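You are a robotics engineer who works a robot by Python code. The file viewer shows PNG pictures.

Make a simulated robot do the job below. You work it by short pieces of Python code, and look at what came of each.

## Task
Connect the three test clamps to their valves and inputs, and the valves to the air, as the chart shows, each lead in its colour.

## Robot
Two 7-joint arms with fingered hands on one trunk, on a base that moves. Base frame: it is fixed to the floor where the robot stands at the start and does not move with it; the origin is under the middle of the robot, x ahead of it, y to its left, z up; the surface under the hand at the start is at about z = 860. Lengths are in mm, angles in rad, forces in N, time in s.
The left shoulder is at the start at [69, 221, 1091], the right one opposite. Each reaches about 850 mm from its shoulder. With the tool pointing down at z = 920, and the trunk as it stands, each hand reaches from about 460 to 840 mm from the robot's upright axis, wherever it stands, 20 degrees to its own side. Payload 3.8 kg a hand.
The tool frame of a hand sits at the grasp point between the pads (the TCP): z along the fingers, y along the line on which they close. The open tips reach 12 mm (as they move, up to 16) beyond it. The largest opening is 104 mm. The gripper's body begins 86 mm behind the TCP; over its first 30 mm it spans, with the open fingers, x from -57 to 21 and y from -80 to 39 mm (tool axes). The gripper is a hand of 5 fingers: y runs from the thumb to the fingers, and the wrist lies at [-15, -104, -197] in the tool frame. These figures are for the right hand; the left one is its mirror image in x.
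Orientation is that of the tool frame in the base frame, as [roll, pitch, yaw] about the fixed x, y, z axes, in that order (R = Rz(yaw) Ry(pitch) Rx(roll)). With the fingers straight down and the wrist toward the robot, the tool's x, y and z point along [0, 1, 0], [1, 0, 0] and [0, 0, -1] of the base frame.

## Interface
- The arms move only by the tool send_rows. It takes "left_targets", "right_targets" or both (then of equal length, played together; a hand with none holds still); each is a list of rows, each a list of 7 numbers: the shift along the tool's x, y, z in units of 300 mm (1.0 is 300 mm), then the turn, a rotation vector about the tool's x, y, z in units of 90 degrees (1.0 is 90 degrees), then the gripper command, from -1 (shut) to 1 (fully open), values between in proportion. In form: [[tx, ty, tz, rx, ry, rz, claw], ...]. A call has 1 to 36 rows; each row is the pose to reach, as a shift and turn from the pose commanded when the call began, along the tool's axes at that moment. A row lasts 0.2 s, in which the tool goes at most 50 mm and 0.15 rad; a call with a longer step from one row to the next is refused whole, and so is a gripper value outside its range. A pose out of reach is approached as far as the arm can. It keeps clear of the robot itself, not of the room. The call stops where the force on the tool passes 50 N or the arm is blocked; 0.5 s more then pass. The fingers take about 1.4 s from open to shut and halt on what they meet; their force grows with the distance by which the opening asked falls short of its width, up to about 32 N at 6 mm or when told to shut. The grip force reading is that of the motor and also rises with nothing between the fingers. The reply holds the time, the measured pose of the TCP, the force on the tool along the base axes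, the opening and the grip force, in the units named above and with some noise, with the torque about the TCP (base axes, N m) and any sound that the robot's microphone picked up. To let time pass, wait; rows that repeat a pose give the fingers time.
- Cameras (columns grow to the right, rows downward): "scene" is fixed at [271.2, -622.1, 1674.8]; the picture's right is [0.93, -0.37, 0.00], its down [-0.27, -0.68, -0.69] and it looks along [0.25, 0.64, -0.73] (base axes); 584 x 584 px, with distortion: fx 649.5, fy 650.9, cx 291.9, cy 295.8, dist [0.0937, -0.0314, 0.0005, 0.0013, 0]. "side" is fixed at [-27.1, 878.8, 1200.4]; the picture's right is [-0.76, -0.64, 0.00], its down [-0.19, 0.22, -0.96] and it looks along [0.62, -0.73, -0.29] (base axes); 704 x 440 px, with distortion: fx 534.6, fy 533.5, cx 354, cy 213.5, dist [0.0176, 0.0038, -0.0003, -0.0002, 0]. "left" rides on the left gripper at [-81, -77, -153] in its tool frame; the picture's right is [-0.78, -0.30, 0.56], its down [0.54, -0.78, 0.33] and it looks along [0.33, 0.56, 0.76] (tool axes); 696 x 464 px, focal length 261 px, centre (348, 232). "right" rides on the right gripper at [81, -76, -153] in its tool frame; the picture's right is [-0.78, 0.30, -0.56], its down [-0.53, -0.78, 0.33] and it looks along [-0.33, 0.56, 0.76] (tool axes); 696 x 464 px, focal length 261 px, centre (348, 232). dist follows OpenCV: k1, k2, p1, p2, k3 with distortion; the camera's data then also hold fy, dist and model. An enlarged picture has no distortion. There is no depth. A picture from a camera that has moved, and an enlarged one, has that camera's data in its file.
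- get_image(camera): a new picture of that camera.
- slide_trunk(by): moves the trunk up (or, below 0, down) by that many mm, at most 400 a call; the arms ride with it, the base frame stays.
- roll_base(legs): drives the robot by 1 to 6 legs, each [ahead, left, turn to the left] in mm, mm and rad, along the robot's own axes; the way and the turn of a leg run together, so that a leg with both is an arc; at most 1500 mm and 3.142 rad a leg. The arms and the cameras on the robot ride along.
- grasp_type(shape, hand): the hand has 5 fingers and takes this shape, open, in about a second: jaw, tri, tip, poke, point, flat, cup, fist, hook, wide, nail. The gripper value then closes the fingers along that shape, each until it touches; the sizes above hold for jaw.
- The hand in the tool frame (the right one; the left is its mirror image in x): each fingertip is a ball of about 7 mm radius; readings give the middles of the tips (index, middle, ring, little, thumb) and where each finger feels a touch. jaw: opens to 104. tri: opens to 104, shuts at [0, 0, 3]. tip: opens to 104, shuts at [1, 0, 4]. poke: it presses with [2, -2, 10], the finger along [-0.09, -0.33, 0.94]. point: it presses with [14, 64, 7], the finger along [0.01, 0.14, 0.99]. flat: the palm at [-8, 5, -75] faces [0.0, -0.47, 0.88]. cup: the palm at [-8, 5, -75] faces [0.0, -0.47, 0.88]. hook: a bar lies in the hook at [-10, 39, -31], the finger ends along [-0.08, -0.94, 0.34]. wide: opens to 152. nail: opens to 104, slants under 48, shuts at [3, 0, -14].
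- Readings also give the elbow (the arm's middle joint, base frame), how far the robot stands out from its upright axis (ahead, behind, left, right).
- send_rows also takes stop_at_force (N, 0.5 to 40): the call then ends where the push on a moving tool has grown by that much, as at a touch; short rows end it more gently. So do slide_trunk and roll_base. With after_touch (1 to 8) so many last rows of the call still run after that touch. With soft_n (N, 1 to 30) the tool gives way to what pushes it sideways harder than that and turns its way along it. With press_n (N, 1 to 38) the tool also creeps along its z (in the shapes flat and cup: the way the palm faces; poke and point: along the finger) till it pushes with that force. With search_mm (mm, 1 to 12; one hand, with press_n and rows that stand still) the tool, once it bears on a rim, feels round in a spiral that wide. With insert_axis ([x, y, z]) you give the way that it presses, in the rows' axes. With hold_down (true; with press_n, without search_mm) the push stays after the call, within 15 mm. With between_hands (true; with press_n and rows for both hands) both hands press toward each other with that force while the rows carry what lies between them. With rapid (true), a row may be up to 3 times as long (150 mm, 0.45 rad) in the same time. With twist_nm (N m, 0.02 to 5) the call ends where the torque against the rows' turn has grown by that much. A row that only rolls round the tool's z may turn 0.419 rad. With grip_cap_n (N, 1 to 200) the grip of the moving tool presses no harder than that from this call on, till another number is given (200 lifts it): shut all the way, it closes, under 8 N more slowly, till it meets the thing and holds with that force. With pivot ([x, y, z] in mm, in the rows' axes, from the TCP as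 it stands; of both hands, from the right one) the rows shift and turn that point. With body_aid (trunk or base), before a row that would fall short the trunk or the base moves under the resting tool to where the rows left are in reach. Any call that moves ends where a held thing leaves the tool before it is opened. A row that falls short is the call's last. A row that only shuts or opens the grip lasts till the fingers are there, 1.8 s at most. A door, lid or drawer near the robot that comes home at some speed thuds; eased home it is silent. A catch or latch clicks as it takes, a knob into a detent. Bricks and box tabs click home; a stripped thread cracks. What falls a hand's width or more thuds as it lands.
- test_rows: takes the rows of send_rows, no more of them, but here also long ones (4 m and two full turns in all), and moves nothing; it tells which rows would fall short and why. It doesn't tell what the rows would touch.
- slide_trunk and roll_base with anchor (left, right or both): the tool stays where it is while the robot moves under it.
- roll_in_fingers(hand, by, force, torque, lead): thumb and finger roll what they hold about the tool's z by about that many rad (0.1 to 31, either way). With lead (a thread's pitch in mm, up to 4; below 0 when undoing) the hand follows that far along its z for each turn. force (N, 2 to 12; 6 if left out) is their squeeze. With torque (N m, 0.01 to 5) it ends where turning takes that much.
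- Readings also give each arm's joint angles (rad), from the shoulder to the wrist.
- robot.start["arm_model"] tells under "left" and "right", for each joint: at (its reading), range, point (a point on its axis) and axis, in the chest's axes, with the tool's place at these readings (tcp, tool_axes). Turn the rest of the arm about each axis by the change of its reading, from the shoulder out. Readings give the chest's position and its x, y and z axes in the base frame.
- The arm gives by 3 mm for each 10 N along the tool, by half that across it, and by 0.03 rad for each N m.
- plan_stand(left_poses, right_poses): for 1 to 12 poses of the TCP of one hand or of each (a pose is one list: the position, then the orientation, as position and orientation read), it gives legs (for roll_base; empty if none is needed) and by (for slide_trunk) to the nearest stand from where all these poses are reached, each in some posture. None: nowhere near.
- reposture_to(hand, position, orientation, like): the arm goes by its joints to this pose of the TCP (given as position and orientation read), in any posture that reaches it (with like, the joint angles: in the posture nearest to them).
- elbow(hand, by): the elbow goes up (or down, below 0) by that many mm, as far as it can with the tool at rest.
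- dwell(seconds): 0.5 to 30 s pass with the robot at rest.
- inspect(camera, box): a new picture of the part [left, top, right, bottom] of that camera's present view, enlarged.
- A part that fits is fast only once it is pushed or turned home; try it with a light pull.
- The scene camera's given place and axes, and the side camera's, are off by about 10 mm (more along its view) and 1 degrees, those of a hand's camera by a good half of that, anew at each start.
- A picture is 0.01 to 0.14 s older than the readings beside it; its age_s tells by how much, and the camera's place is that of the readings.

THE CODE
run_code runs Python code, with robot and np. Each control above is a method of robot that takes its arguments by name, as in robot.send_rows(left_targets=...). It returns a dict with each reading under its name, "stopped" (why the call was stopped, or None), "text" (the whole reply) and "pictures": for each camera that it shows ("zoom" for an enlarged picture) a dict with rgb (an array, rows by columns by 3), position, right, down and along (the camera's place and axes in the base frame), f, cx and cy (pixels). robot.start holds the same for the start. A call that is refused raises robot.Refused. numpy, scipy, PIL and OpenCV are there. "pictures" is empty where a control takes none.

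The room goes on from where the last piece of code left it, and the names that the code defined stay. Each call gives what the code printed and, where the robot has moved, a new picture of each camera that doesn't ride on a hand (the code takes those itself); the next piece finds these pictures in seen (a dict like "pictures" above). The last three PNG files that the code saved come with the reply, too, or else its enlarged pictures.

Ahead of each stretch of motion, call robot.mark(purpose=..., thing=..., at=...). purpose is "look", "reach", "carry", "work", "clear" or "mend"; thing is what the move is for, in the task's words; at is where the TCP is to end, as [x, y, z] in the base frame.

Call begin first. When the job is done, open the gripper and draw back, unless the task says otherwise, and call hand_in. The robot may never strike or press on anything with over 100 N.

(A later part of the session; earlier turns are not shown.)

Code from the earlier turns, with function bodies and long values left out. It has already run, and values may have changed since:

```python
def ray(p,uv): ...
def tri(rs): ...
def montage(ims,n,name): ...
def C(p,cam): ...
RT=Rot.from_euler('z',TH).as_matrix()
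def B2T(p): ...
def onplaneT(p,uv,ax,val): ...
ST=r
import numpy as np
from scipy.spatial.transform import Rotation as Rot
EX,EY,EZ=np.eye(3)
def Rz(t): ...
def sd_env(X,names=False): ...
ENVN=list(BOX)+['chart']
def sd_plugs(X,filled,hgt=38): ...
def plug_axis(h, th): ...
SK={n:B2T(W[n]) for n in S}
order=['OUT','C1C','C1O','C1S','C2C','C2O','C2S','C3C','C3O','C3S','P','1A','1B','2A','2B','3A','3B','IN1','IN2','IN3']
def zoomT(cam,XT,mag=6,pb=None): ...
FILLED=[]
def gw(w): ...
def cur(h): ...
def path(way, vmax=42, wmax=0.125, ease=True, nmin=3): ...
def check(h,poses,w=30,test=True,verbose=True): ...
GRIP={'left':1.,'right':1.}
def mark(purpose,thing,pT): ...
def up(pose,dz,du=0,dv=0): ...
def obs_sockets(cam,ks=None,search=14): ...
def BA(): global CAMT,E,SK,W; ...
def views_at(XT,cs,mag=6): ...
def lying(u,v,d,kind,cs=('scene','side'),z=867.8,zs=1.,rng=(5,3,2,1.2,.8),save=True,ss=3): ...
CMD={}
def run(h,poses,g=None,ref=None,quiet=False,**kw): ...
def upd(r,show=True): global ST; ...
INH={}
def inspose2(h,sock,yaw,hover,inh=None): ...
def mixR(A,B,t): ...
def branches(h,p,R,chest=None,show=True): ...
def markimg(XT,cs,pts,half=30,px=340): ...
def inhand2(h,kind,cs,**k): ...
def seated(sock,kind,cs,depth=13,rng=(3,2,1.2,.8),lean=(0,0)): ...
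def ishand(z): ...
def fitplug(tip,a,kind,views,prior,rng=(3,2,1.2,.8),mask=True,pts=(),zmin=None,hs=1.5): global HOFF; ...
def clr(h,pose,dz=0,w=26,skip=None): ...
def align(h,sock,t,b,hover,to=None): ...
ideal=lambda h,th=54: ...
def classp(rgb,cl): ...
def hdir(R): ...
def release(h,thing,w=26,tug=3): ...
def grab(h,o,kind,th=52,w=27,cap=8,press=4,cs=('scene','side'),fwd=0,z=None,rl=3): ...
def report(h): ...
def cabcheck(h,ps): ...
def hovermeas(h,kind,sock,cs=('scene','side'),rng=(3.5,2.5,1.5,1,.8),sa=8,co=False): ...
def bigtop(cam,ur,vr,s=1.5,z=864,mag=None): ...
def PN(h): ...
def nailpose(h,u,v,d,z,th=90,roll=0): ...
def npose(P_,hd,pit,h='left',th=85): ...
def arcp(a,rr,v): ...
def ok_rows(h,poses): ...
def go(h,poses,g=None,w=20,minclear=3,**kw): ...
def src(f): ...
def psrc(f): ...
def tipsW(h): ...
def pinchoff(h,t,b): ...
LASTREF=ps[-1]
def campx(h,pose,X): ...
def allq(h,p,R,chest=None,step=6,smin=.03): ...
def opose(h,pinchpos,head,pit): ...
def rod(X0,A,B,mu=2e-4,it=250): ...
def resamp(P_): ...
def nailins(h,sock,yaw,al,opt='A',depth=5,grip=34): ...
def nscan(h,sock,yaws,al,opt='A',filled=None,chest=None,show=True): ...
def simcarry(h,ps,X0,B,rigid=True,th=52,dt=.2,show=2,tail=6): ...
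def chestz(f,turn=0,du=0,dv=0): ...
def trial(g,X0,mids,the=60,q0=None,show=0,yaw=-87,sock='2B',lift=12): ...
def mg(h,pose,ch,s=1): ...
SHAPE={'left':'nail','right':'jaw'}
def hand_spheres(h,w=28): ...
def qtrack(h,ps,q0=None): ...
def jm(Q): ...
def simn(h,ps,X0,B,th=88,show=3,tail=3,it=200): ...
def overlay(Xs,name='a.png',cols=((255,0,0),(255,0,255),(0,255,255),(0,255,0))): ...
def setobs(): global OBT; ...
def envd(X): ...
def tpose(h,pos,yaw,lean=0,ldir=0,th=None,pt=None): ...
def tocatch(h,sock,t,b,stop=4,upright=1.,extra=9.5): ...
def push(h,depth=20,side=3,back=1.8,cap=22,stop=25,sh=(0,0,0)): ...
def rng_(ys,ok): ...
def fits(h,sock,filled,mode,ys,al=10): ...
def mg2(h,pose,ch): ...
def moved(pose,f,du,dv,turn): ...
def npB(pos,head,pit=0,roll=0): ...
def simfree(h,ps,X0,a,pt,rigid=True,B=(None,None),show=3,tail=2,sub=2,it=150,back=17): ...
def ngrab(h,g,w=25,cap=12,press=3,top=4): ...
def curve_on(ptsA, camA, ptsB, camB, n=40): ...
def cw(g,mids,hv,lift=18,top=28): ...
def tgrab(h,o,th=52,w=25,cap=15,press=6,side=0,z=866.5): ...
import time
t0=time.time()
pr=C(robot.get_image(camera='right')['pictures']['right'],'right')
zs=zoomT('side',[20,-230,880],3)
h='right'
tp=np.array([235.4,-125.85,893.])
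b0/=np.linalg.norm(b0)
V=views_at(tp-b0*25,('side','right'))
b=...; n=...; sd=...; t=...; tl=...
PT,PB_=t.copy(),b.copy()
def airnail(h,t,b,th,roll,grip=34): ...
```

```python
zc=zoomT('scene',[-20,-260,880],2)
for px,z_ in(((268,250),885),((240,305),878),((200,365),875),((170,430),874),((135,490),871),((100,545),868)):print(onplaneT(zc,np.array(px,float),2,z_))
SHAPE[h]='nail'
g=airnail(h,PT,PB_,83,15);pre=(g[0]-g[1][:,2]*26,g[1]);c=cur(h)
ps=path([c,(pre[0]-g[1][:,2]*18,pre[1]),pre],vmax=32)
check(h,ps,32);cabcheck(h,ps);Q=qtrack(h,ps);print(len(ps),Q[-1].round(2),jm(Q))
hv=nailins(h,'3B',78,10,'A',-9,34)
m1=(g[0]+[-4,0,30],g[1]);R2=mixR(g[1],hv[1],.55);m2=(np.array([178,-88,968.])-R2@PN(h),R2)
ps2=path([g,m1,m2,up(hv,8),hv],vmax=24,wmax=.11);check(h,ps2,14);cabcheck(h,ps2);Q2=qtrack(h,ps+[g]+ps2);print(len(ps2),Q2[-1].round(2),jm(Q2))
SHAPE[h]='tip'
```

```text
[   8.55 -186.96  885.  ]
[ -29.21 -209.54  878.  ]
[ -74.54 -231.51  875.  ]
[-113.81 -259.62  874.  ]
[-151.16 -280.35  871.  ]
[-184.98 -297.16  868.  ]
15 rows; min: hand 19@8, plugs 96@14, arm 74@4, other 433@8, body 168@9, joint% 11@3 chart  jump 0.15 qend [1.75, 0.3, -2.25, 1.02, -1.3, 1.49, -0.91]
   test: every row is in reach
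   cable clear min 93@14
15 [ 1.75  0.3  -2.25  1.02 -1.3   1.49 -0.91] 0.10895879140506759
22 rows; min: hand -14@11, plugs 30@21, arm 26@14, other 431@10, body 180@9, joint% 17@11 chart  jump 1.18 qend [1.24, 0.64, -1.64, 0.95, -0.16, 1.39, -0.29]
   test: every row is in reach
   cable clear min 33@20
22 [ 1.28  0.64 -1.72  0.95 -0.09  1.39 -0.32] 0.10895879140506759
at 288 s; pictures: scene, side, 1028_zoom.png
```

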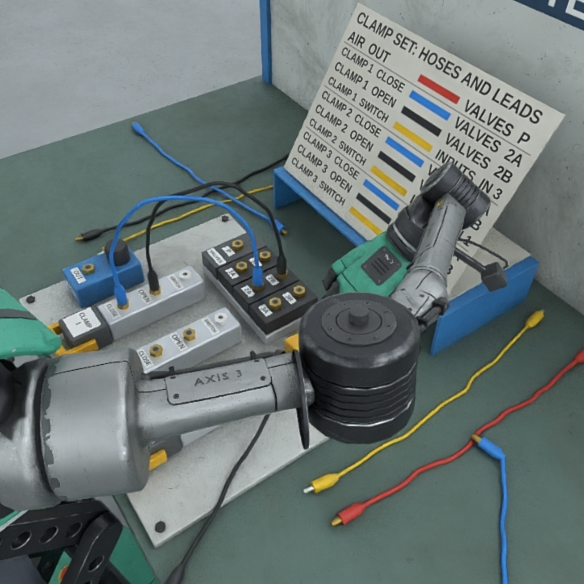

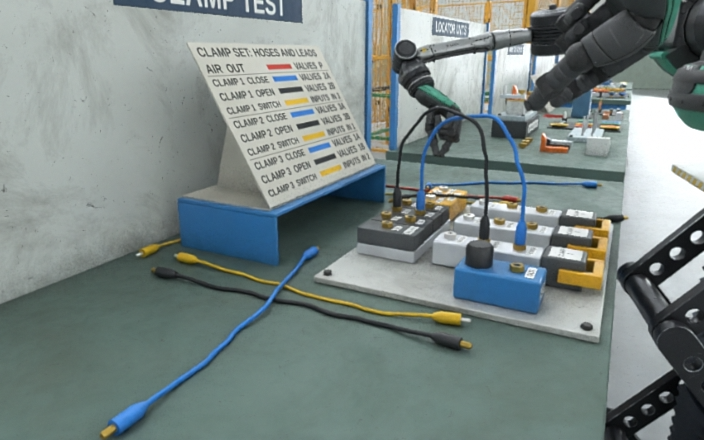

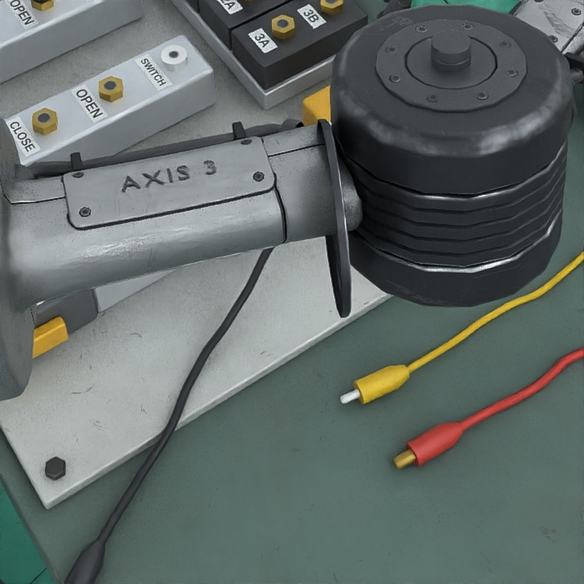

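```python
mark('mend','black lead for clamp 2 OPEN',g[0])
upd(robot.grasp_type(shape='nail',hand=h));SHAPE[h]='nail';GRIP[h]=1.;CMD[h]=None
c=cur(h);ps=path([c,(pre[0]-g[1][:,2]*18,pre[1]),pre],vmax=32)
gs=np.interp(np.arange(len(ps)),[0,5],[.6,gw(28)])
r=go(h,ps,gs,w=32)
V=views_at(PT-PB_*25,('side','right','scene'))[:2]
t,b,tl,n,sd=fitplug(PT,PB_,'black',V,lambda t,b:np.r_[(t-PT)/2,np.cross(b,PB_)/np.radians(4)],(2,1.2,.8));print(t,b,n,sd,HOFF)
I,T=tipsW(h);print(I,T);montage(tl+markimg((I+T)/2,('side','right'),[I,T]),4,'m.png')
```

```text
t 289.2 stopped: None
15 rows; min: hand 19@8, plugs 96@14, arm 74@4, other 432@8, body 167@9, joint% 11@3 chart  jump 0.15 qend [1.74, 0.29, -2.25, 1.01, -1.3, 1.49, -0.91]
t 293.1 stopped: None
right pinch [ 203.23 -135.52  909.17] w 27.8 gf 0.1 F [ 0.48  0.29 -0.1 ] q [1.62, 0.36, -1.98, 1.02, -1.54, 1.61, -0.89] m 0.40 elbow [  -7.19 -296.4  1235.6 ] armclear 97
   err [-0.95  0.55 -1.9 ] [-0.25 -0.1   0.03]
[ 236.22 -126.45  893.43] [ 0.93  0.19 -0.33] [22, 38] [0.51 1.1  0.35 0.19 0.26] [array([-0.39, -0.69,  3.32])]
[ 210.18 -159.75  919.57] [ 206.85 -118.21  932.34]
at 293 s; pictures: scene, side, m.png
```

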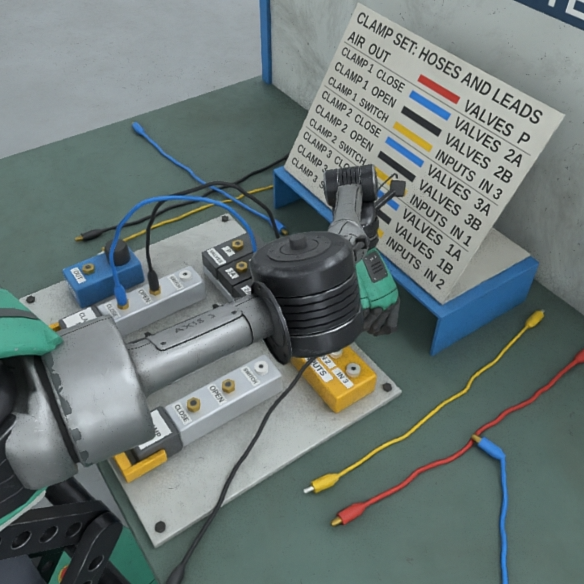

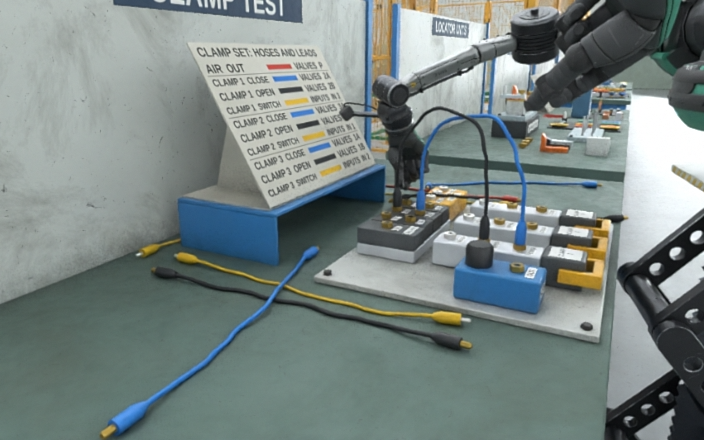

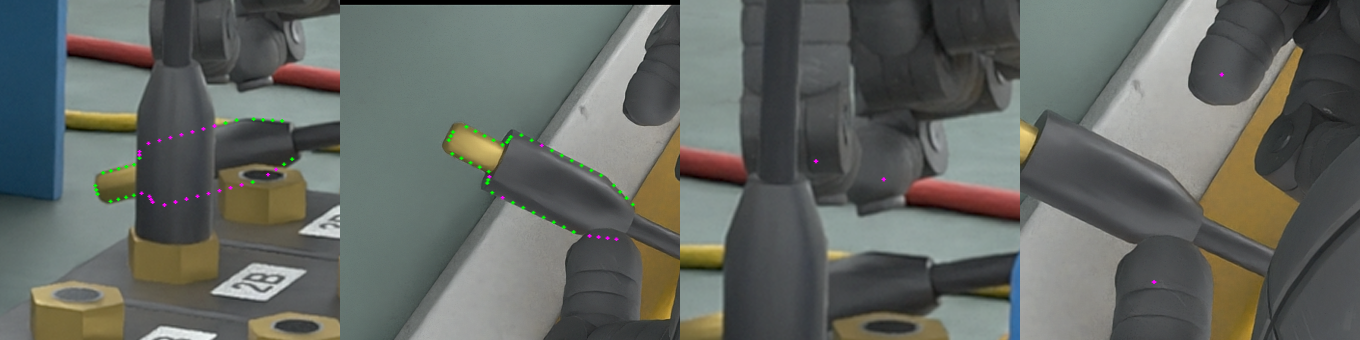

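```python
PT=(PT+t)/2;PB_=(PB_+b)/np.linalg.norm(PB_+b)
g=airnail(h,PT,PB_,83,15,33.5);g=(g[0]+g[1][:,2]*.8,g[1]);c=cur(h)
ps=path([c,g],vmax=10,nmin=3)+[g]
r=run(h,ps,g=gw(26),ref=c)
I,T=tipsW(h);m=(I+T)/2;d=m-PT;d=d-PB_*(d@PB_);print('off axis (tool)',d@g[1],'from tip',-(m-PT)@PB_)
montage(markimg(m,('side','right'),[I,T]),2,'m.png')
```

```text
t 294.6 stopped: None
right pinch [ 200.19 -129.96  886.99] w 26.8 gf 0.2 F [-0.29 -0.34 -0.5 ] q [1.57, 0.32, -1.98, 0.96, -1.55, 1.59, -0.91] m 0.42 elbow [ -11.87 -283.94 1220.9 ] armclear 85
   err [ 1.42 -0.04  0.94] [ 0.12 -0.06  0.24]
off axis (tool) [ 0.04 -0.12 -0.33] from tip 32.65454220472927
at 295 s; pictures: scene, side, m.png
```

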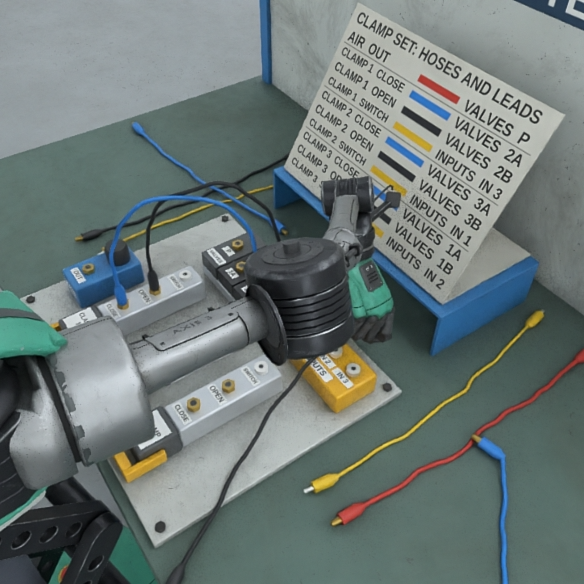

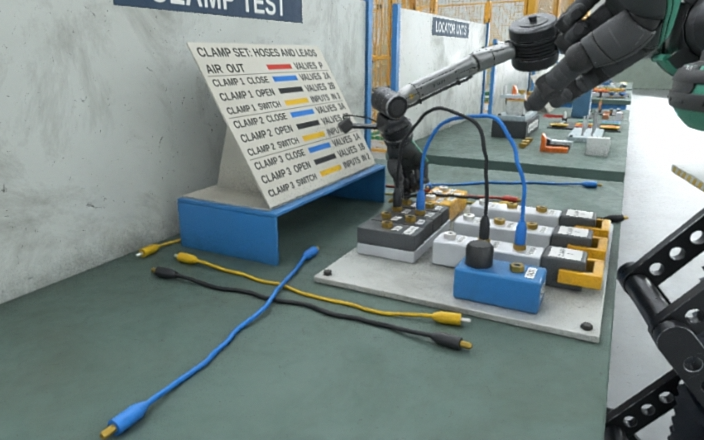

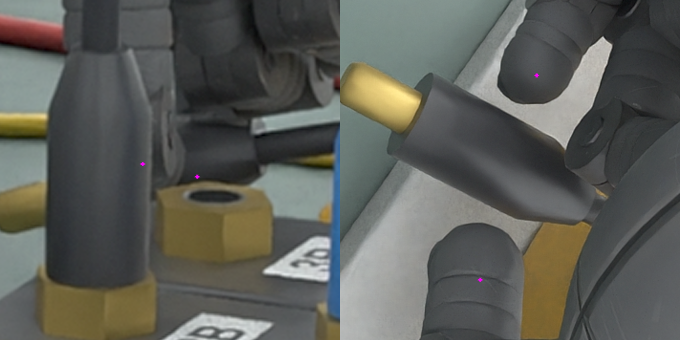

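```python
c=cur(h);cp=(c[0]+c[1][:,2]*.8,c[1])
r=run(h,[cp]*3,g=-1,ref=c,grip_cap_n=12)
print(ST['right_fingertips']);print([l for l in r['text'].split('\n') if 'touch' in l])
p,R=cur(h);INH[h]=((PT-p)@R,PB_@R)
t,b,tl=inhand2(h,'black',('side','right'));print(INH[h],np.degrees(np.arctan2(INH[h][1][0],INH[h][1][2])));montage(tl,len(tl),'m.png')
```

```text
t 296.7 stopped: None
  > left_mean force: [-0.21, 0.19, 0.12]
  > right_mean force: [-0.12, -0.09, 0.01]
  > right_touch: [[4.0, 6.8, -14.5], -, -, -, [3.2, -8.8, -15.5]]
right pinch [ 199.39 -129.86  886.29] w 9.4 gf 11.9 F [-0.46  0.22  0.7 ] q [1.57, 0.33, -1.98, 0.96, -1.55, 1.59, -0.91] m 0.42 elbow [  -8.19 -282.78 1221.1 ] armclear 86
   err [-0.62 -0.08  0.06] [0. 0. 0.]
[[4.4, 11.7, -13.4], [-8.7, -3.7, -56.1], [-24.9, -7.2, -64.1], [-36.0, -6.9, -68.8], [3.3, -14.5, -15.6]]
['right_touch: [[4.0, 6.8, -14.5], -, -, -, [3.2, -8.8, -15.5]]']
tip [ 236.88 -123.37  895.57] moved in hand [0.49 3.48 2.11] lean [52.87 14.8 ] edges [16, 22] sd [0.56 1.26 0.44 0.28 0.41]
(array([ 35.55,  -4.12, -12.11]), array([ 0.99, -0.07,  0.12])) 83.20579690606883
at 297 s; pictures: scene, side, m.png
```

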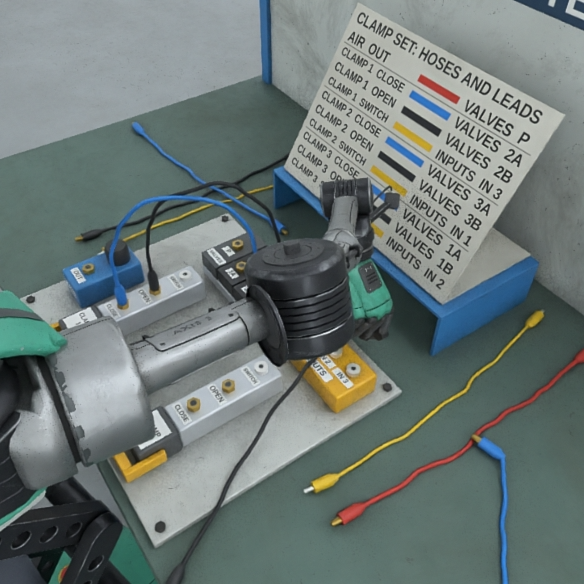

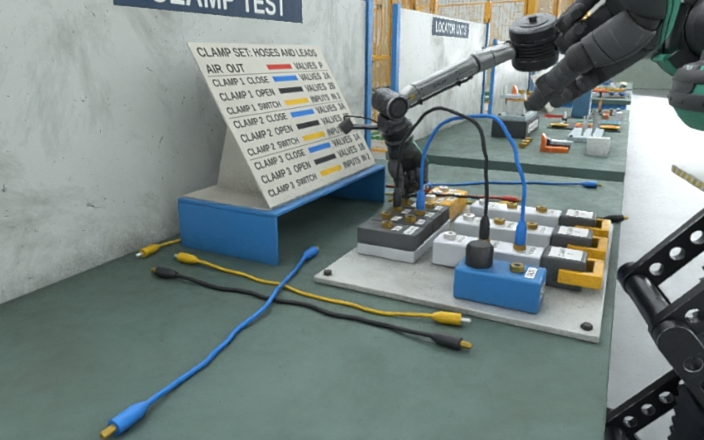

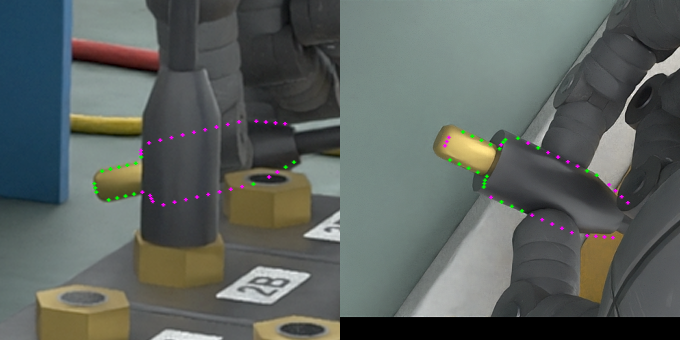

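```python
def hclear(h,ps,w=14,skip=2):
    Hs=hand_spheres(h,w);X=np.concatenate([Hs[:,:3]@R.T+p for p,R in ps]);rr=np.tile(Hs[:,3],len(ps))
    d=np.minimum(sd_env(X)-rr,sd_plugs(X,[k for k in order],0)-rr);d=np.minimum(d,sd_plugs(X,FILLED,38)-rr);d=np.minimum(d,OBT.query(X)[0]-rr-3)
    return d.reshape(len(ps),-1).min(1)
c=cur(h);INH[h]=(np.array([35.5,-2.,-12.]),plug_axis(h,np.radians(84)))
hv=inspose2(h,'3B',77,9);res=[];pc0=c[0]+c[1]@PN(h)
for du in(-10,-25,-40):
  for dz in(50,65,80):
    for yw in(0,-12,-24):
        R2=Rz(np.radians(yw))@mixR(c[1],hv[1],.5);m2=(np.array([178+du,-95,905.+dz])-R2@PN(h),R2)
        R1=Rz(np.radians(yw/2))@mixR(c[1],hv[1],.12);m1=(pc0+[-12+du/3,4,dz*.55]-R1@PN(h),R1)
        ps=path([c,m1,m2,up(hv,8),hv],vmax=24,wmax=.11);d=hclear(h,ps);res.append((d[2:-1].min(),du,dz,yw,len(ps),ps))
for x in sorted(res,key=lambda x:-x[0]):print(np.round(x[:5]))
```

```text
[ 18. -10.  80. -24.  22.]
[ 18. -25.  80. -24.  22.]
[ 17. -40.  80. -12.  22.]
[ 16. -40.  80. -24.  22.]
[ 15. -10.  65. -24.  22.]
[ 13. -25.  80. -12.  22.]
[ 13. -25.  65. -24.  22.]
[ 12. -40.  65. -12.  22.]
[ 10. -40.  65. -24.  22.]
[ 10. -25.  65. -12.  22.]
[  8. -10.  80. -12.  22.]
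[  7. -10.  50. -24.  22.]
[  6. -25.  50. -12.  22.]
[  5. -25.  50. -24.  22.]
[  5. -40.  50. -12.  22.]
[  4. -40.  80.   0.  22.]
[  3. -10.  65. -12.  22.]
[  3. -40.  50. -24.  22.]
[  1. -40.  65.   0.  21.]
[ -1. -40.  50.   0.  21.]
[ -1. -10.  50. -12.  22.]
[ -2. -25.  80.   0.  22.]
[ -5. -25.  65.   0.  21.]
[ -7. -10.  80.   0.  22.]
[ -7. -25.  50.   0.  21.]
[ -9. -10.  65.   0.  21.]
[-14. -10.  50.   0.  21.]
at 297 s; pictures: none, as the robot has not moved
```

```python
ps=sorted(res,key=lambda x:-x[0])[0][5]
check(h,ps,14);Q=qtrack(h,ps);print(jm(Q),Q[-1].round(2))
X0=resamp([(190,-137,908),(150,-148,921),(105,-160,920),(55,-174,903),(8,-187,885),(-29,-209,877),(-74,-231,874),(-114,-260,873),(-151,-280,870),(-185,-297,868)])
print(np.linalg.norm(np.diff(X0,axis=0),axis=1).sum())
for rg in(False,True):o=simfree(h,ps,X0,INH[h][1],PN(h),rigid=rg,show=5,back=16)
```

```text
22 rows; min: hand 12@21, plugs 28@21, arm 31@21, other 434@0, body 185@0, joint% 30@5 panel  jump 0.08 qend [1.05, 0.62, -1.29, 0.94, -0.38, 1.42, -0.25]
   test: every row is in reach
0.2952144235316376 [ 1.05  0.62 -1.29  0.94 -0.38  1.42 -0.25]
420.96878654929844
0 [ 204. -133.  907.] piv 0 skew 0 q1 [  92. -170.  912.] mid [  -2. -206.  893.] q3 [ -96. -244.  875.] end [-190. -285.  861.] dir -157/7
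5 [ 187. -127.  956.] piv 0 skew 0 q1 [  90. -162.  915.] mid [   1. -203.  885.] q3 [ -93. -244.  874.] end [-187. -284.  862.] dir -157/8
10 [ 173. -108.  982.] piv 0 skew 0 q1 [  89. -147.  937.] mid [   8. -195.  896.] q3 [ -81. -242.  875.] end [-175. -283.  861.] dir -158/7
15 [166. -73. 982.] piv 0 skew 0 q1 [  91. -120.  941.] mid [  14. -174.  900.] q3 [ -70. -230.  878.] end [-157. -283.  862.] dir -150/9
20 [162. -41. 974.] piv 0 skew 0 q1 [  96. -103.  941.] mid [  25. -167.  903.] q3 [ -54. -228.  878.] end [-139. -284.  861.] dir -148/9
22 [162. -41. 969.] piv 0 skew 0 q1 [  94. -103.  939.] mid [  20. -166.  904.] q3 [ -59. -227.  879.] end [-141. -286.  861.] dir -145/9
0 [ 204. -133.  907.] piv 6 skew 3 q1 [  91. -161.  913.] mid [  -3. -198.  891.] q3 [ -94. -242.  875.] end [-186. -288.  861.] dir -153/7
5 [ 187. -127.  956.] piv 6 skew 10 q1 [  73. -131.  963.] mid [ -13. -170.  924.] q3 [ -93. -223.  887.] end [-174. -282.  861.] dir -143/13
10 [ 173. -108.  982.] piv 2 skew 16 q1 [  67.  -98. 1005.] mid [ -15. -140.  961.] q3 [ -84. -198.  911.] end [-149. -261.  863.] dir -135/29
15 [166. -73. 982.] piv -7 skew 19 q1 [  75.  -82. 1028.] mid [   0. -133.  980.] q3 [ -59. -192.  921.] end [-116. -256.  862.] dir -131/35
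20 [162. -41. 974.] piv -15 skew 12 q1 [ 104.  -90. 1040.] mid [  34. -150.  996.] q3 [ -24. -203.  929.] end [ -81. -256.  862.] dir -137/41
22 [162. -41. 969.] piv -14 skew 10 q1 [ 106.  -90. 1039.] mid [  37. -151.  997.] q3 [ -22. -203.  930.] end [ -78. -255.  862.] dir -137/42
at 297 s; pictures: scene, side
```

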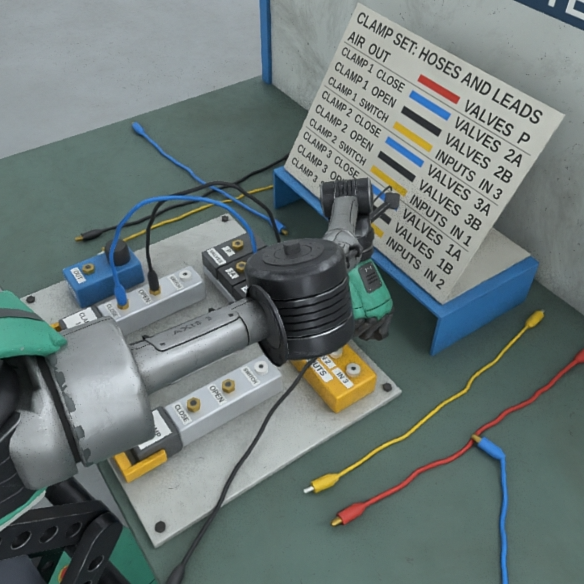

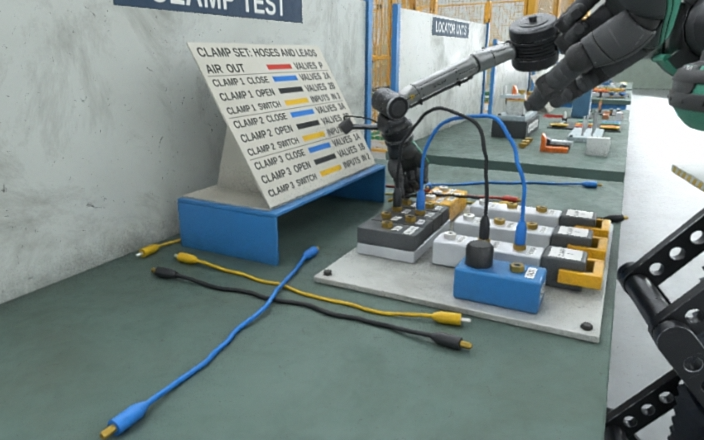

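```python
def leanpose(h,sock,yaw,al,hover):
    R=nailins(h,sock,yaw,al)[1];return SK[sock]+[0,0,hover]-R@INH[h][0],R
hv=leanpose(h,'3B',80,11,9);print('clear at depth 7',hclear(h,[up(hv,-16)]));clr(h,hv,-16,14,'3B')
du,dz,yw=-12,80,-25
R2=Rz(np.radians(yw))@mixR(c[1],hv[1],.5);m2=(np.array([178+du,-95,905.+dz])-R2@PN(h),R2)
R1=Rz(np.radians(yw/2))@mixR(c[1],hv[1],.12);m1=(pc0+[-12+du/3,4,dz*.55]-R1@PN(h),R1)
ps=path([c,m1,m2,up(hv,8),hv],vmax=22,wmax=.10);print(hclear(h,ps).round())
mark('carry','black lead to valve 3B',hv[0])
r=go(h,ps,-1,w=14,ref=c)
print(ST['right_fingertips'])
t,b=hovermeas(h,'black','3B',cs=('scene','side'))
```

```text
clear at depth 7 [13.09]
clear env 13 panel [  85.  -83. -162.] | nuts 12 [  3.  34. -16.] | plugs 27 [  3.  34. -16.]
[13. 16. 18. 19. 20. 21. 22. 24. 26. 29. 33. 37. 42. 45. 48. 49. 44. 31. 24. 25. 34. 32. 30. 28.]
24 rows; min: hand 13@0, plugs 27@23, arm 26@23, other 434@0, body 185@0, joint% 30@5 inputs  jump 0.08 qend [1.14, 0.59, -1.39, 0.9, -0.38, 1.46, -0.19]
t 301.9 stopped: None
  > right_touch: [[2.4, 6.7, -14.6], -, -, -, [4.0, -8.1, -15.3]]
right pinch [164.5  -20.23 967.48] w 9.3 gf 12.5 F [0.24 0.15 0.1 ] q [1.12, 0.58, -1.37, 0.88, -0.4, 1.47, -0.19] m 0.54 elbow [ -43.33 -363.03 1129.6 ] armclear 26
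   err [-0.39 -0.21  0.16] [ 0.06  0.25 -0.06]
[[2.8, 10.6, -14.6], [-8.9, -1.3, -59.2], [-24.3, -4.1, -65.9], [-37.1, -5.8, -71.2], [3.8, -13.7, -14.8]]
in hand: theta 79.9 skew -1.7 pinch from tip 33.4 lateral -0.4 outward -0.0
tip-socket [0.89 2.51 7.93] lean [ 1.21 -1.15] edges [0, 21, 26] sd [0.78 1.98 0.58 0.94 0.82] [array([-0.36, -0.37, -0.46])]
at 304 s; pictures: scene, side, m.png
```

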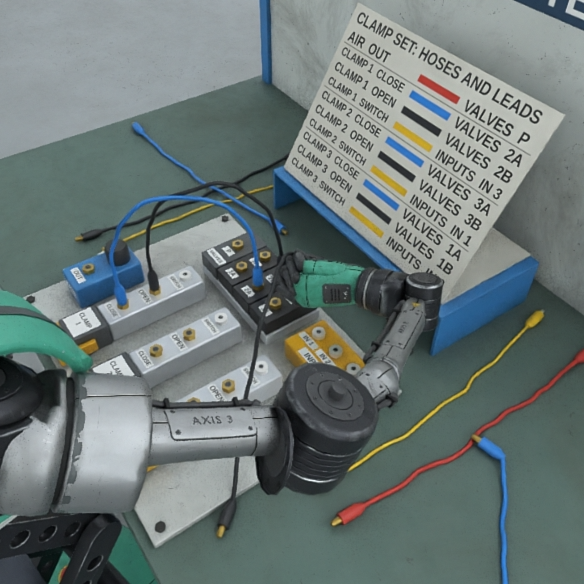

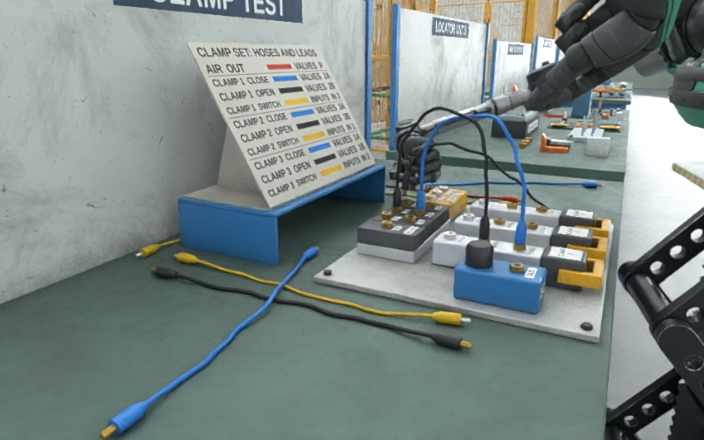

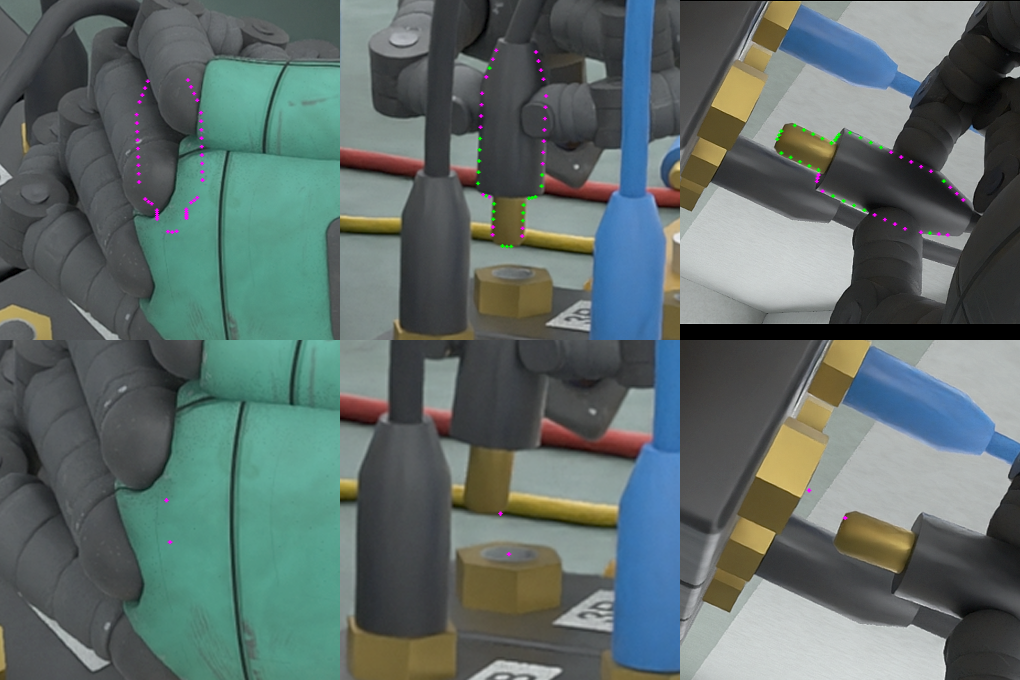

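```python
t,b=hovermeas(h,'black','3B',cs=('side',),co=True)
o=markimg(SK['3B']+[0,0,6],('side','right'),[SK['3B'],t],half=16,px=600);montage(o,2,'a.png')
```

```text
in hand: theta 77.6 skew -5.4 pinch from tip 33.1 lateral -0.9 outward -0.1
tip-socket [3.67 3.36 8.37] lean [5.3  0.51] edges [20, 25] sd [0.81 2.01 0.59 1.   0.82] [array([-0.85, -0.52, -0.44])]
at 304 s; pictures: m.png, a.png
```

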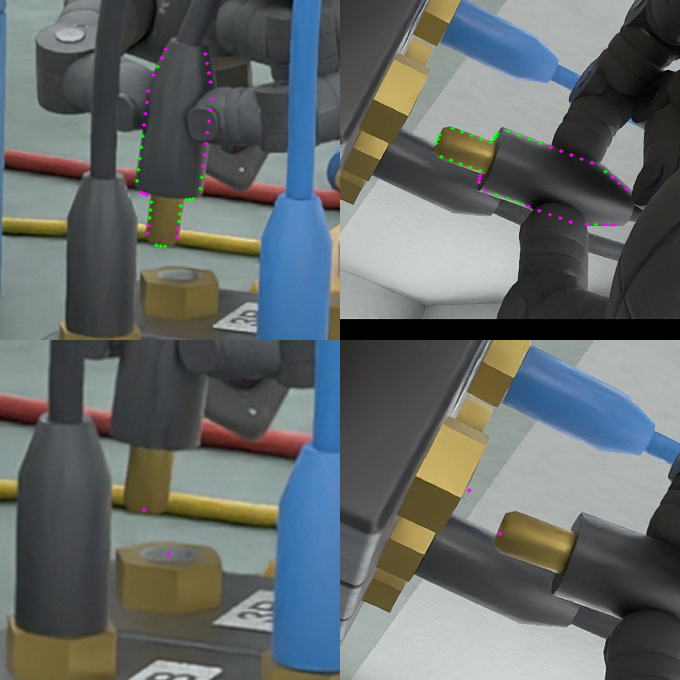

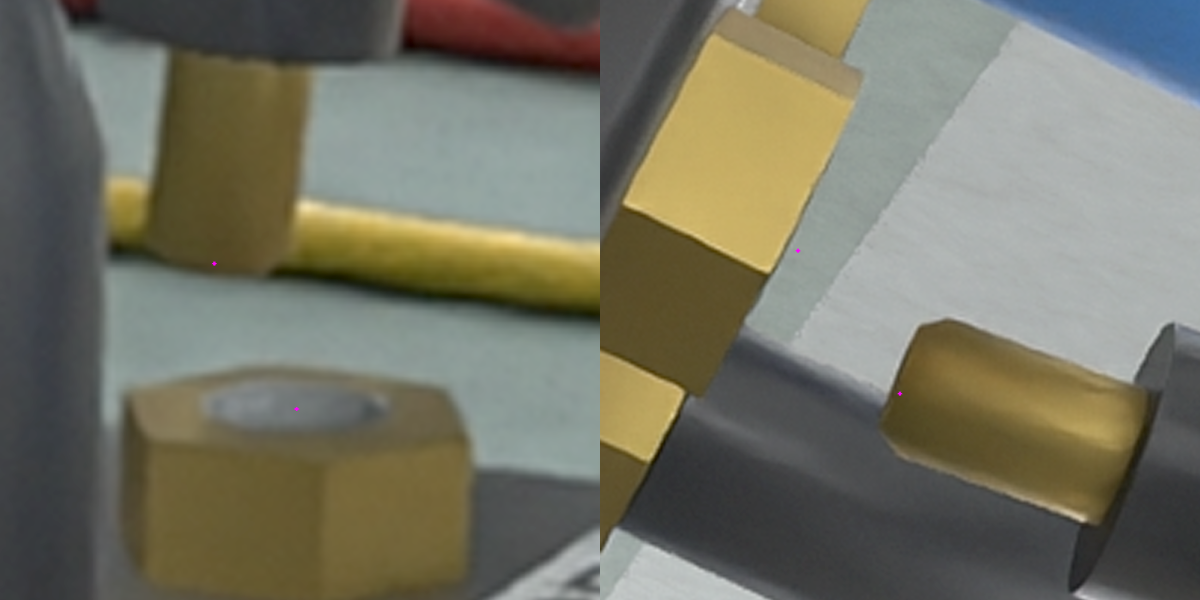

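```python
t=t+[-.2,-.4,0]
a1=align(h,'3B',t,b,3.5,b*.5-EZ*.5);print(hclear(h,[up(a1,-10.5),up(a1,-17)]))
mark('work','black lead into valve 3B',a1[0]-[0,0,10])
r=tocatch(h,'3B',t,b,stop=4,upright=.5)
p,R=cur(h);print('tip by hand',p+R@INH[h][0]-SK['3B'],ST['right_fingertips'])
o=markimg(SK['3B']+[0,0,14],('side','right'),[SK['3B']],half=28,px=500);montage(o,2,'a.png')
```

```text
[9.98 3.98]
t 306.0 stopped: stopped in row 8 (right hand): the force on the tool changed by as much as was asked; the commanded pose now lies on the row's line, as far along as the tool got
  > right_touch: [[3.3, 7.4, -13.8], -, -, -, [2.3, -8.6, -14.9]]
right pinch [162.1  -21.92 952.72] w 9.3 gf 11.3 F [-0.27  0.17  2.1 ] q [1.11, 0.55, -1.38, 0.82, -0.39, 1.5, -0.18] m 0.50 elbow [ -46.21 -355.02 1126.6 ] armclear 19
   err [-0.44  1.13  1.65] [-0.27 -0.24 -0.04]
tip by hand [-0.12  1.37 -6.28] [[2.8, 10.6, -14.6], [-8.9, -1.3, -59.2], [-24.3, -4.1, -65.9], [-37.1, -5.8, -71.2], [1.6, -13.6, -14.9]]
at 306 s; pictures: scene, side, a.png
```

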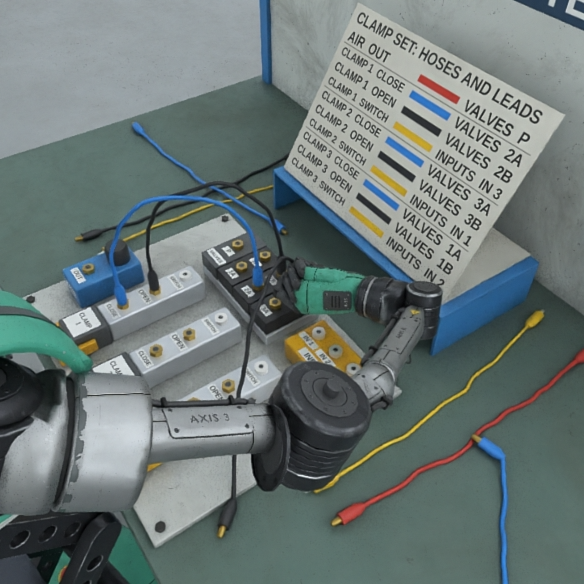

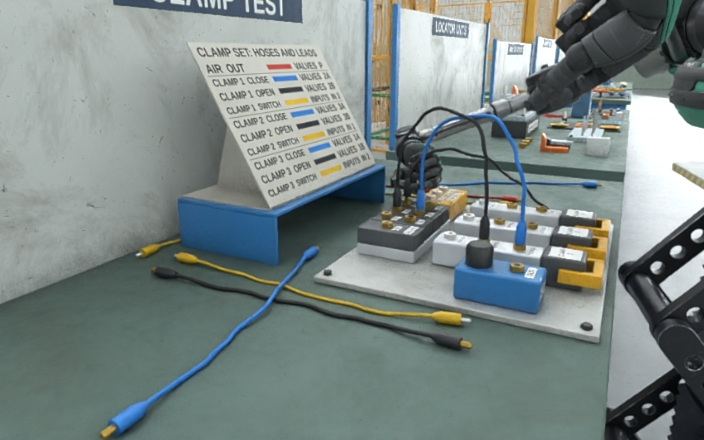

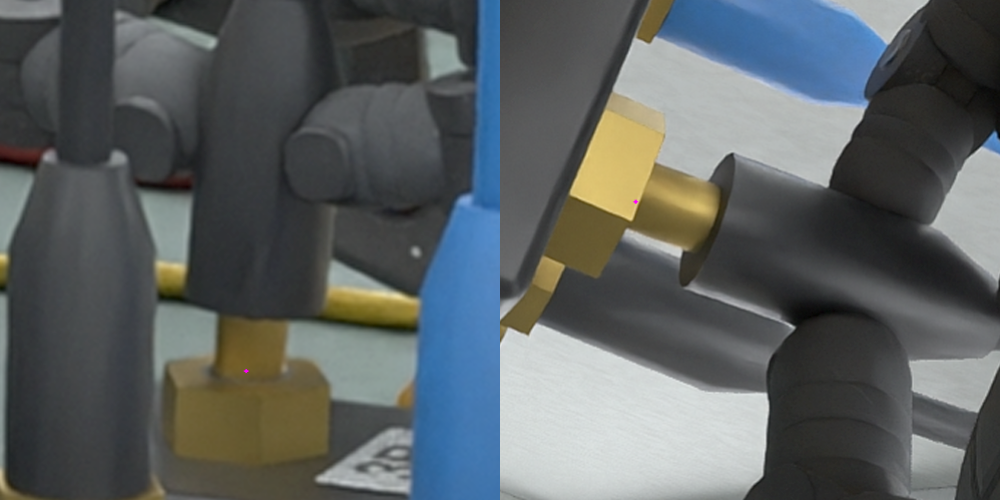

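```python
def pitchup(h,pose,deg,pt=None):
    p,R=pose;pt=PN(h) if pt is None else pt;pc=p+R@pt;ax=np.cross(EZ,hdir(R));R2=Rot.from_rotvec(ax*np.radians(deg)).as_matrix()@R;return pc-R2@pt,R2
def npush(h,depth=14,pit=5,side=0,cap=25,stop=24,sh=(0,0,0)):
    c=cur(h);I,T=tipsW(h);cl=I-T;cl[2]=0;cl/=np.linalg.norm(cl);sh=np.array(sh,float)
    ps=[pitchup(h,(c[0]+sh*f,c[1]),pit*f) for f in(.5,1)];e=ps[-1]
    ds=list(np.arange(2.5,depth-.5,2.5))+[depth];ps+=[(e[0]-[0,0,d]-cl*side*min(1,d/9),e[1]) for d in ds]
    print('clear',hclear(h,ps[-1:]))
    r=run(h,ps,g=-1,ref=c,grip_cap_n=cap,stop_at_force=stop);globals()['LASTREF']=ps[-1];print(ST[h+'_fingertips'][0],ST[h+'_fingertips'][4]);return r
c=cur(h);print(np.degrees(np.arcsin(-pitchup(h,c,5)[1][2,2])),np.degrees(np.arcsin(-c[1][2,2])))
e=up(pitchup(h,c,5),-14);clr(h,e,0,14,'3B')
r=npush(h,14,5,side=1.,sh=(0,-.5,0))
o=markimg(SK['3B']+[0,0,14],('side','right'),[SK['3B']],half=28,px=500);montage(o,2,'a.png')
```

```text
16.916376466235835 11.91637646623583
clear env 12 panel [  85.  -83. -162.] | nuts 1 [  3.  34. -16.] | plugs 28 [  3.  34. -16.]
clear [8.08]
t 308.0 stopped: None
  > right_touch: [[3.0, 7.3, -14.8], -, -, -, [0.8, -7.9, -15.5]]
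right pinch [164.49 -23.09 944.54] w 8.1 gf 24.7 F [-2.18  0.33 13.8 ] q [1.13, 0.53, -1.4, 0.8, -0.42, 1.5, -0.13] m 0.51 elbow [ -42.04 -350.99 1128.2 ] armclear 19
   err [ 1.44 -0.3   7.36] [0.69 0.11 0.07]
[2.8, 10.6, -14.6] [1.2, -13.2, -15.5]
at 308 s; pictures: scene, side, a.png
```

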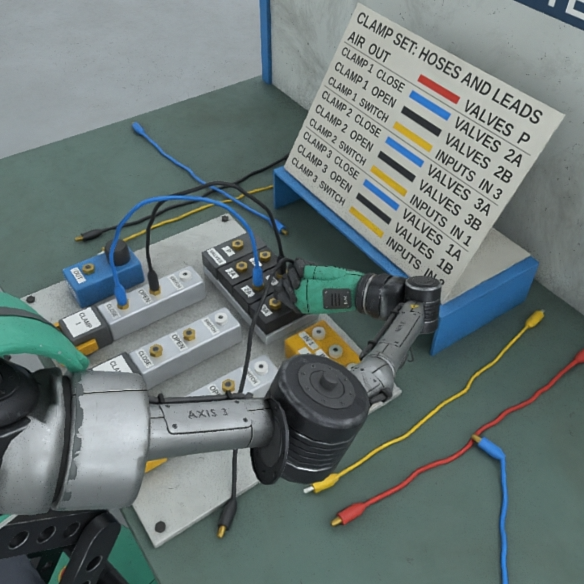

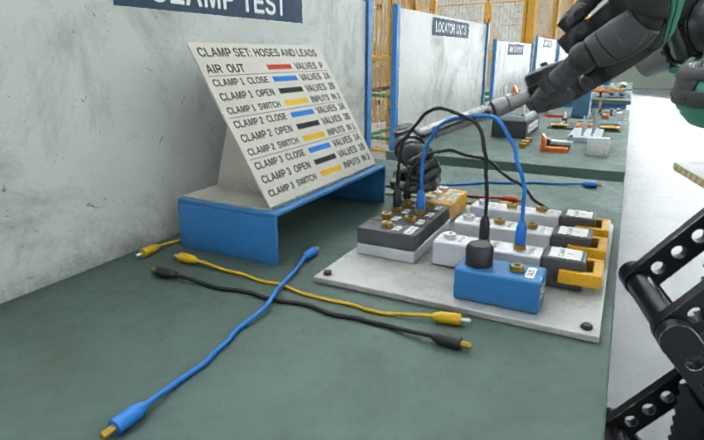

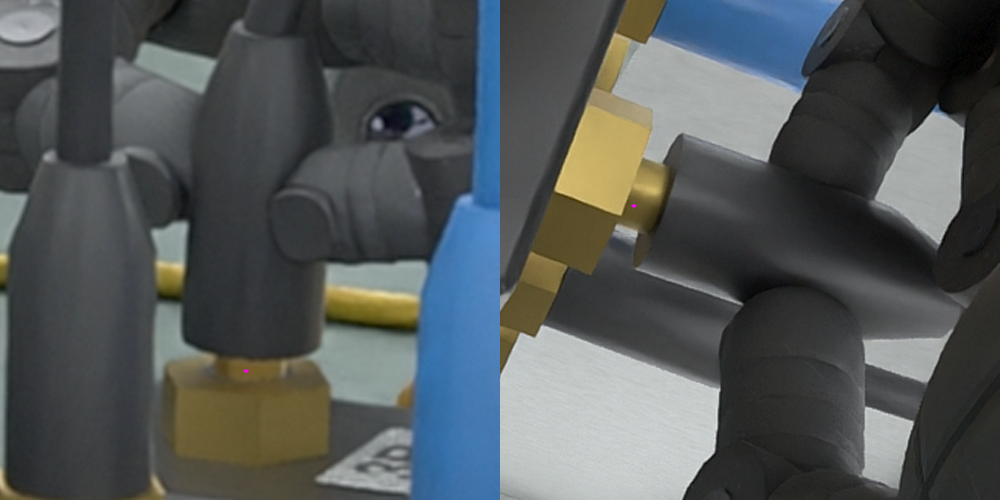

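```python
def more(h,d=6,stop=12,sh=(0,0,0)):
    L=LASTREF;ps=[(L[0]+np.array(sh)*f-[0,0,d*f],L[1]) for f in(1/3,2/3,1)]
    r=run(h,ps,g=-1,ref=L,stop_at_force=stop);globals()['LASTREF']=ps[-1];return r
r=more(h,6,12,(.8,0,0))
o=markimg(SK['3B']+[0,0,14],('side','right'),[SK['3B']],half=28,px=500);montage(o,2,'a.png')
```

```text
t 309.0 stopped: None
  > right_touch: [[2.6, 7.1, -13.6], -, -, -, [0.3, -8.1, -15.8]]
  > heard: snap
right pinch [163.95 -21.93 940.65] w 8.6 gf 24.7 F [-1.33 -1.22 16.1 ] q [1.12, 0.52, -1.4, 0.77, -0.42, 1.5, -0.14] m 0.50 elbow [ -41.54 -345.14 1128.1 ] armclear 17
   err [0.1  0.86 9.46] [0.88 0.28 0.03]
at 309 s; pictures: scene, side, a.png
```

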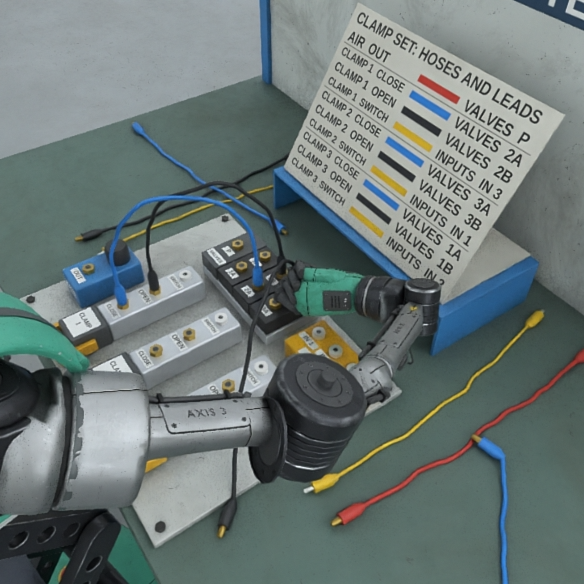

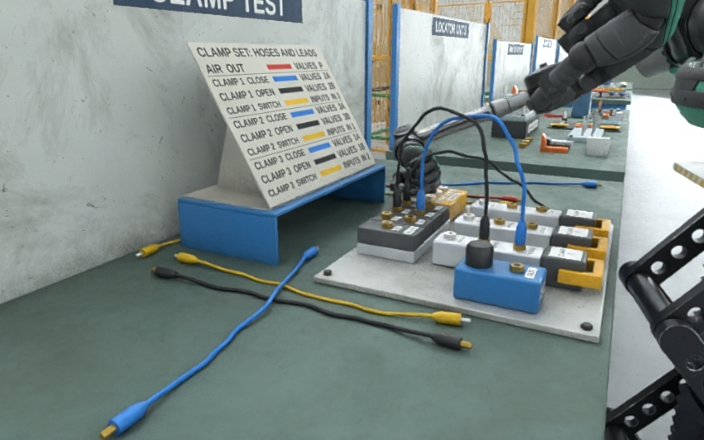

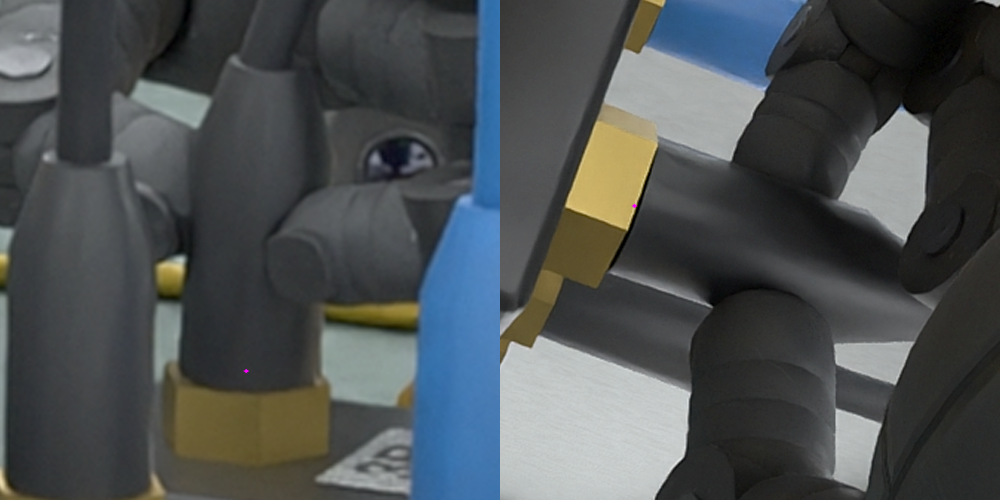

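```python
def nrelease(h,thing,w=27,tug=1.5,k=1.7,tail=None):
    c=cur(h);F=(np.array(ST[h+'_ft_force'])@RT);d=F[2]/k+tug;lat=np.r_[F[:2]/2.5,0]
    mark('clear',thing,c[0]+[0,0,5])
    ps=[(c[0]+lat*f+[0,0,d*f],c[1]) for f in(.5,1)]+[(c[0]+lat+[0,0,d],c[1])]*2
    r=run(h,ps,g=[-1,-1,gw(w),gw(w)],ref=c);CMD[h]=None;return r
r=nrelease(h,'black lead in valve 3B')
FILLED.append('3B')
t,b,tl=seated('3B','black',('side','right'))
o=lying(-128,-268,-135,'black',cs=('scene','side'),zs=3,ss=3);print(o)
```

```text
t 311.1 stopped: None
  > left_mean force: [0.05, -0.09, -0.01]
  > right_mean force: [-0.32, -0.02, -0.05]
right pinch [164.5  -24.33 943.23] w 27.8 gf 0.1 F [ 0.17 -0.56 -0.7 ] q [1.13, 0.54, -1.4, 0.81, -0.43, 1.49, -0.13] m 0.52 elbow [ -41.88 -353.71 1130.4 ] armclear 18
   err [ 1.08 -1.91 -8.37] [-0.32 -0.04 -0.09]
3B depth 13.3 lean [0.65 0.27] edges [23, 22] sd [0.36 0.8  0.52 1.76 1.55]
plug pinch u,v,dir,z,slope [-129.39 -260.   -178.2   864.47    0.11] edges [0, 7] sd [ 7.97  6.61  1.94 10.19  3.43]
(np.float64(-129.39268947526227), np.float64(-260.00266043067916), np.float64(-178.19503204736785), np.float64(864.4684549734027), np.float64(0.1127248677952776))
at 311 s; pictures: scene, side, m.png
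```

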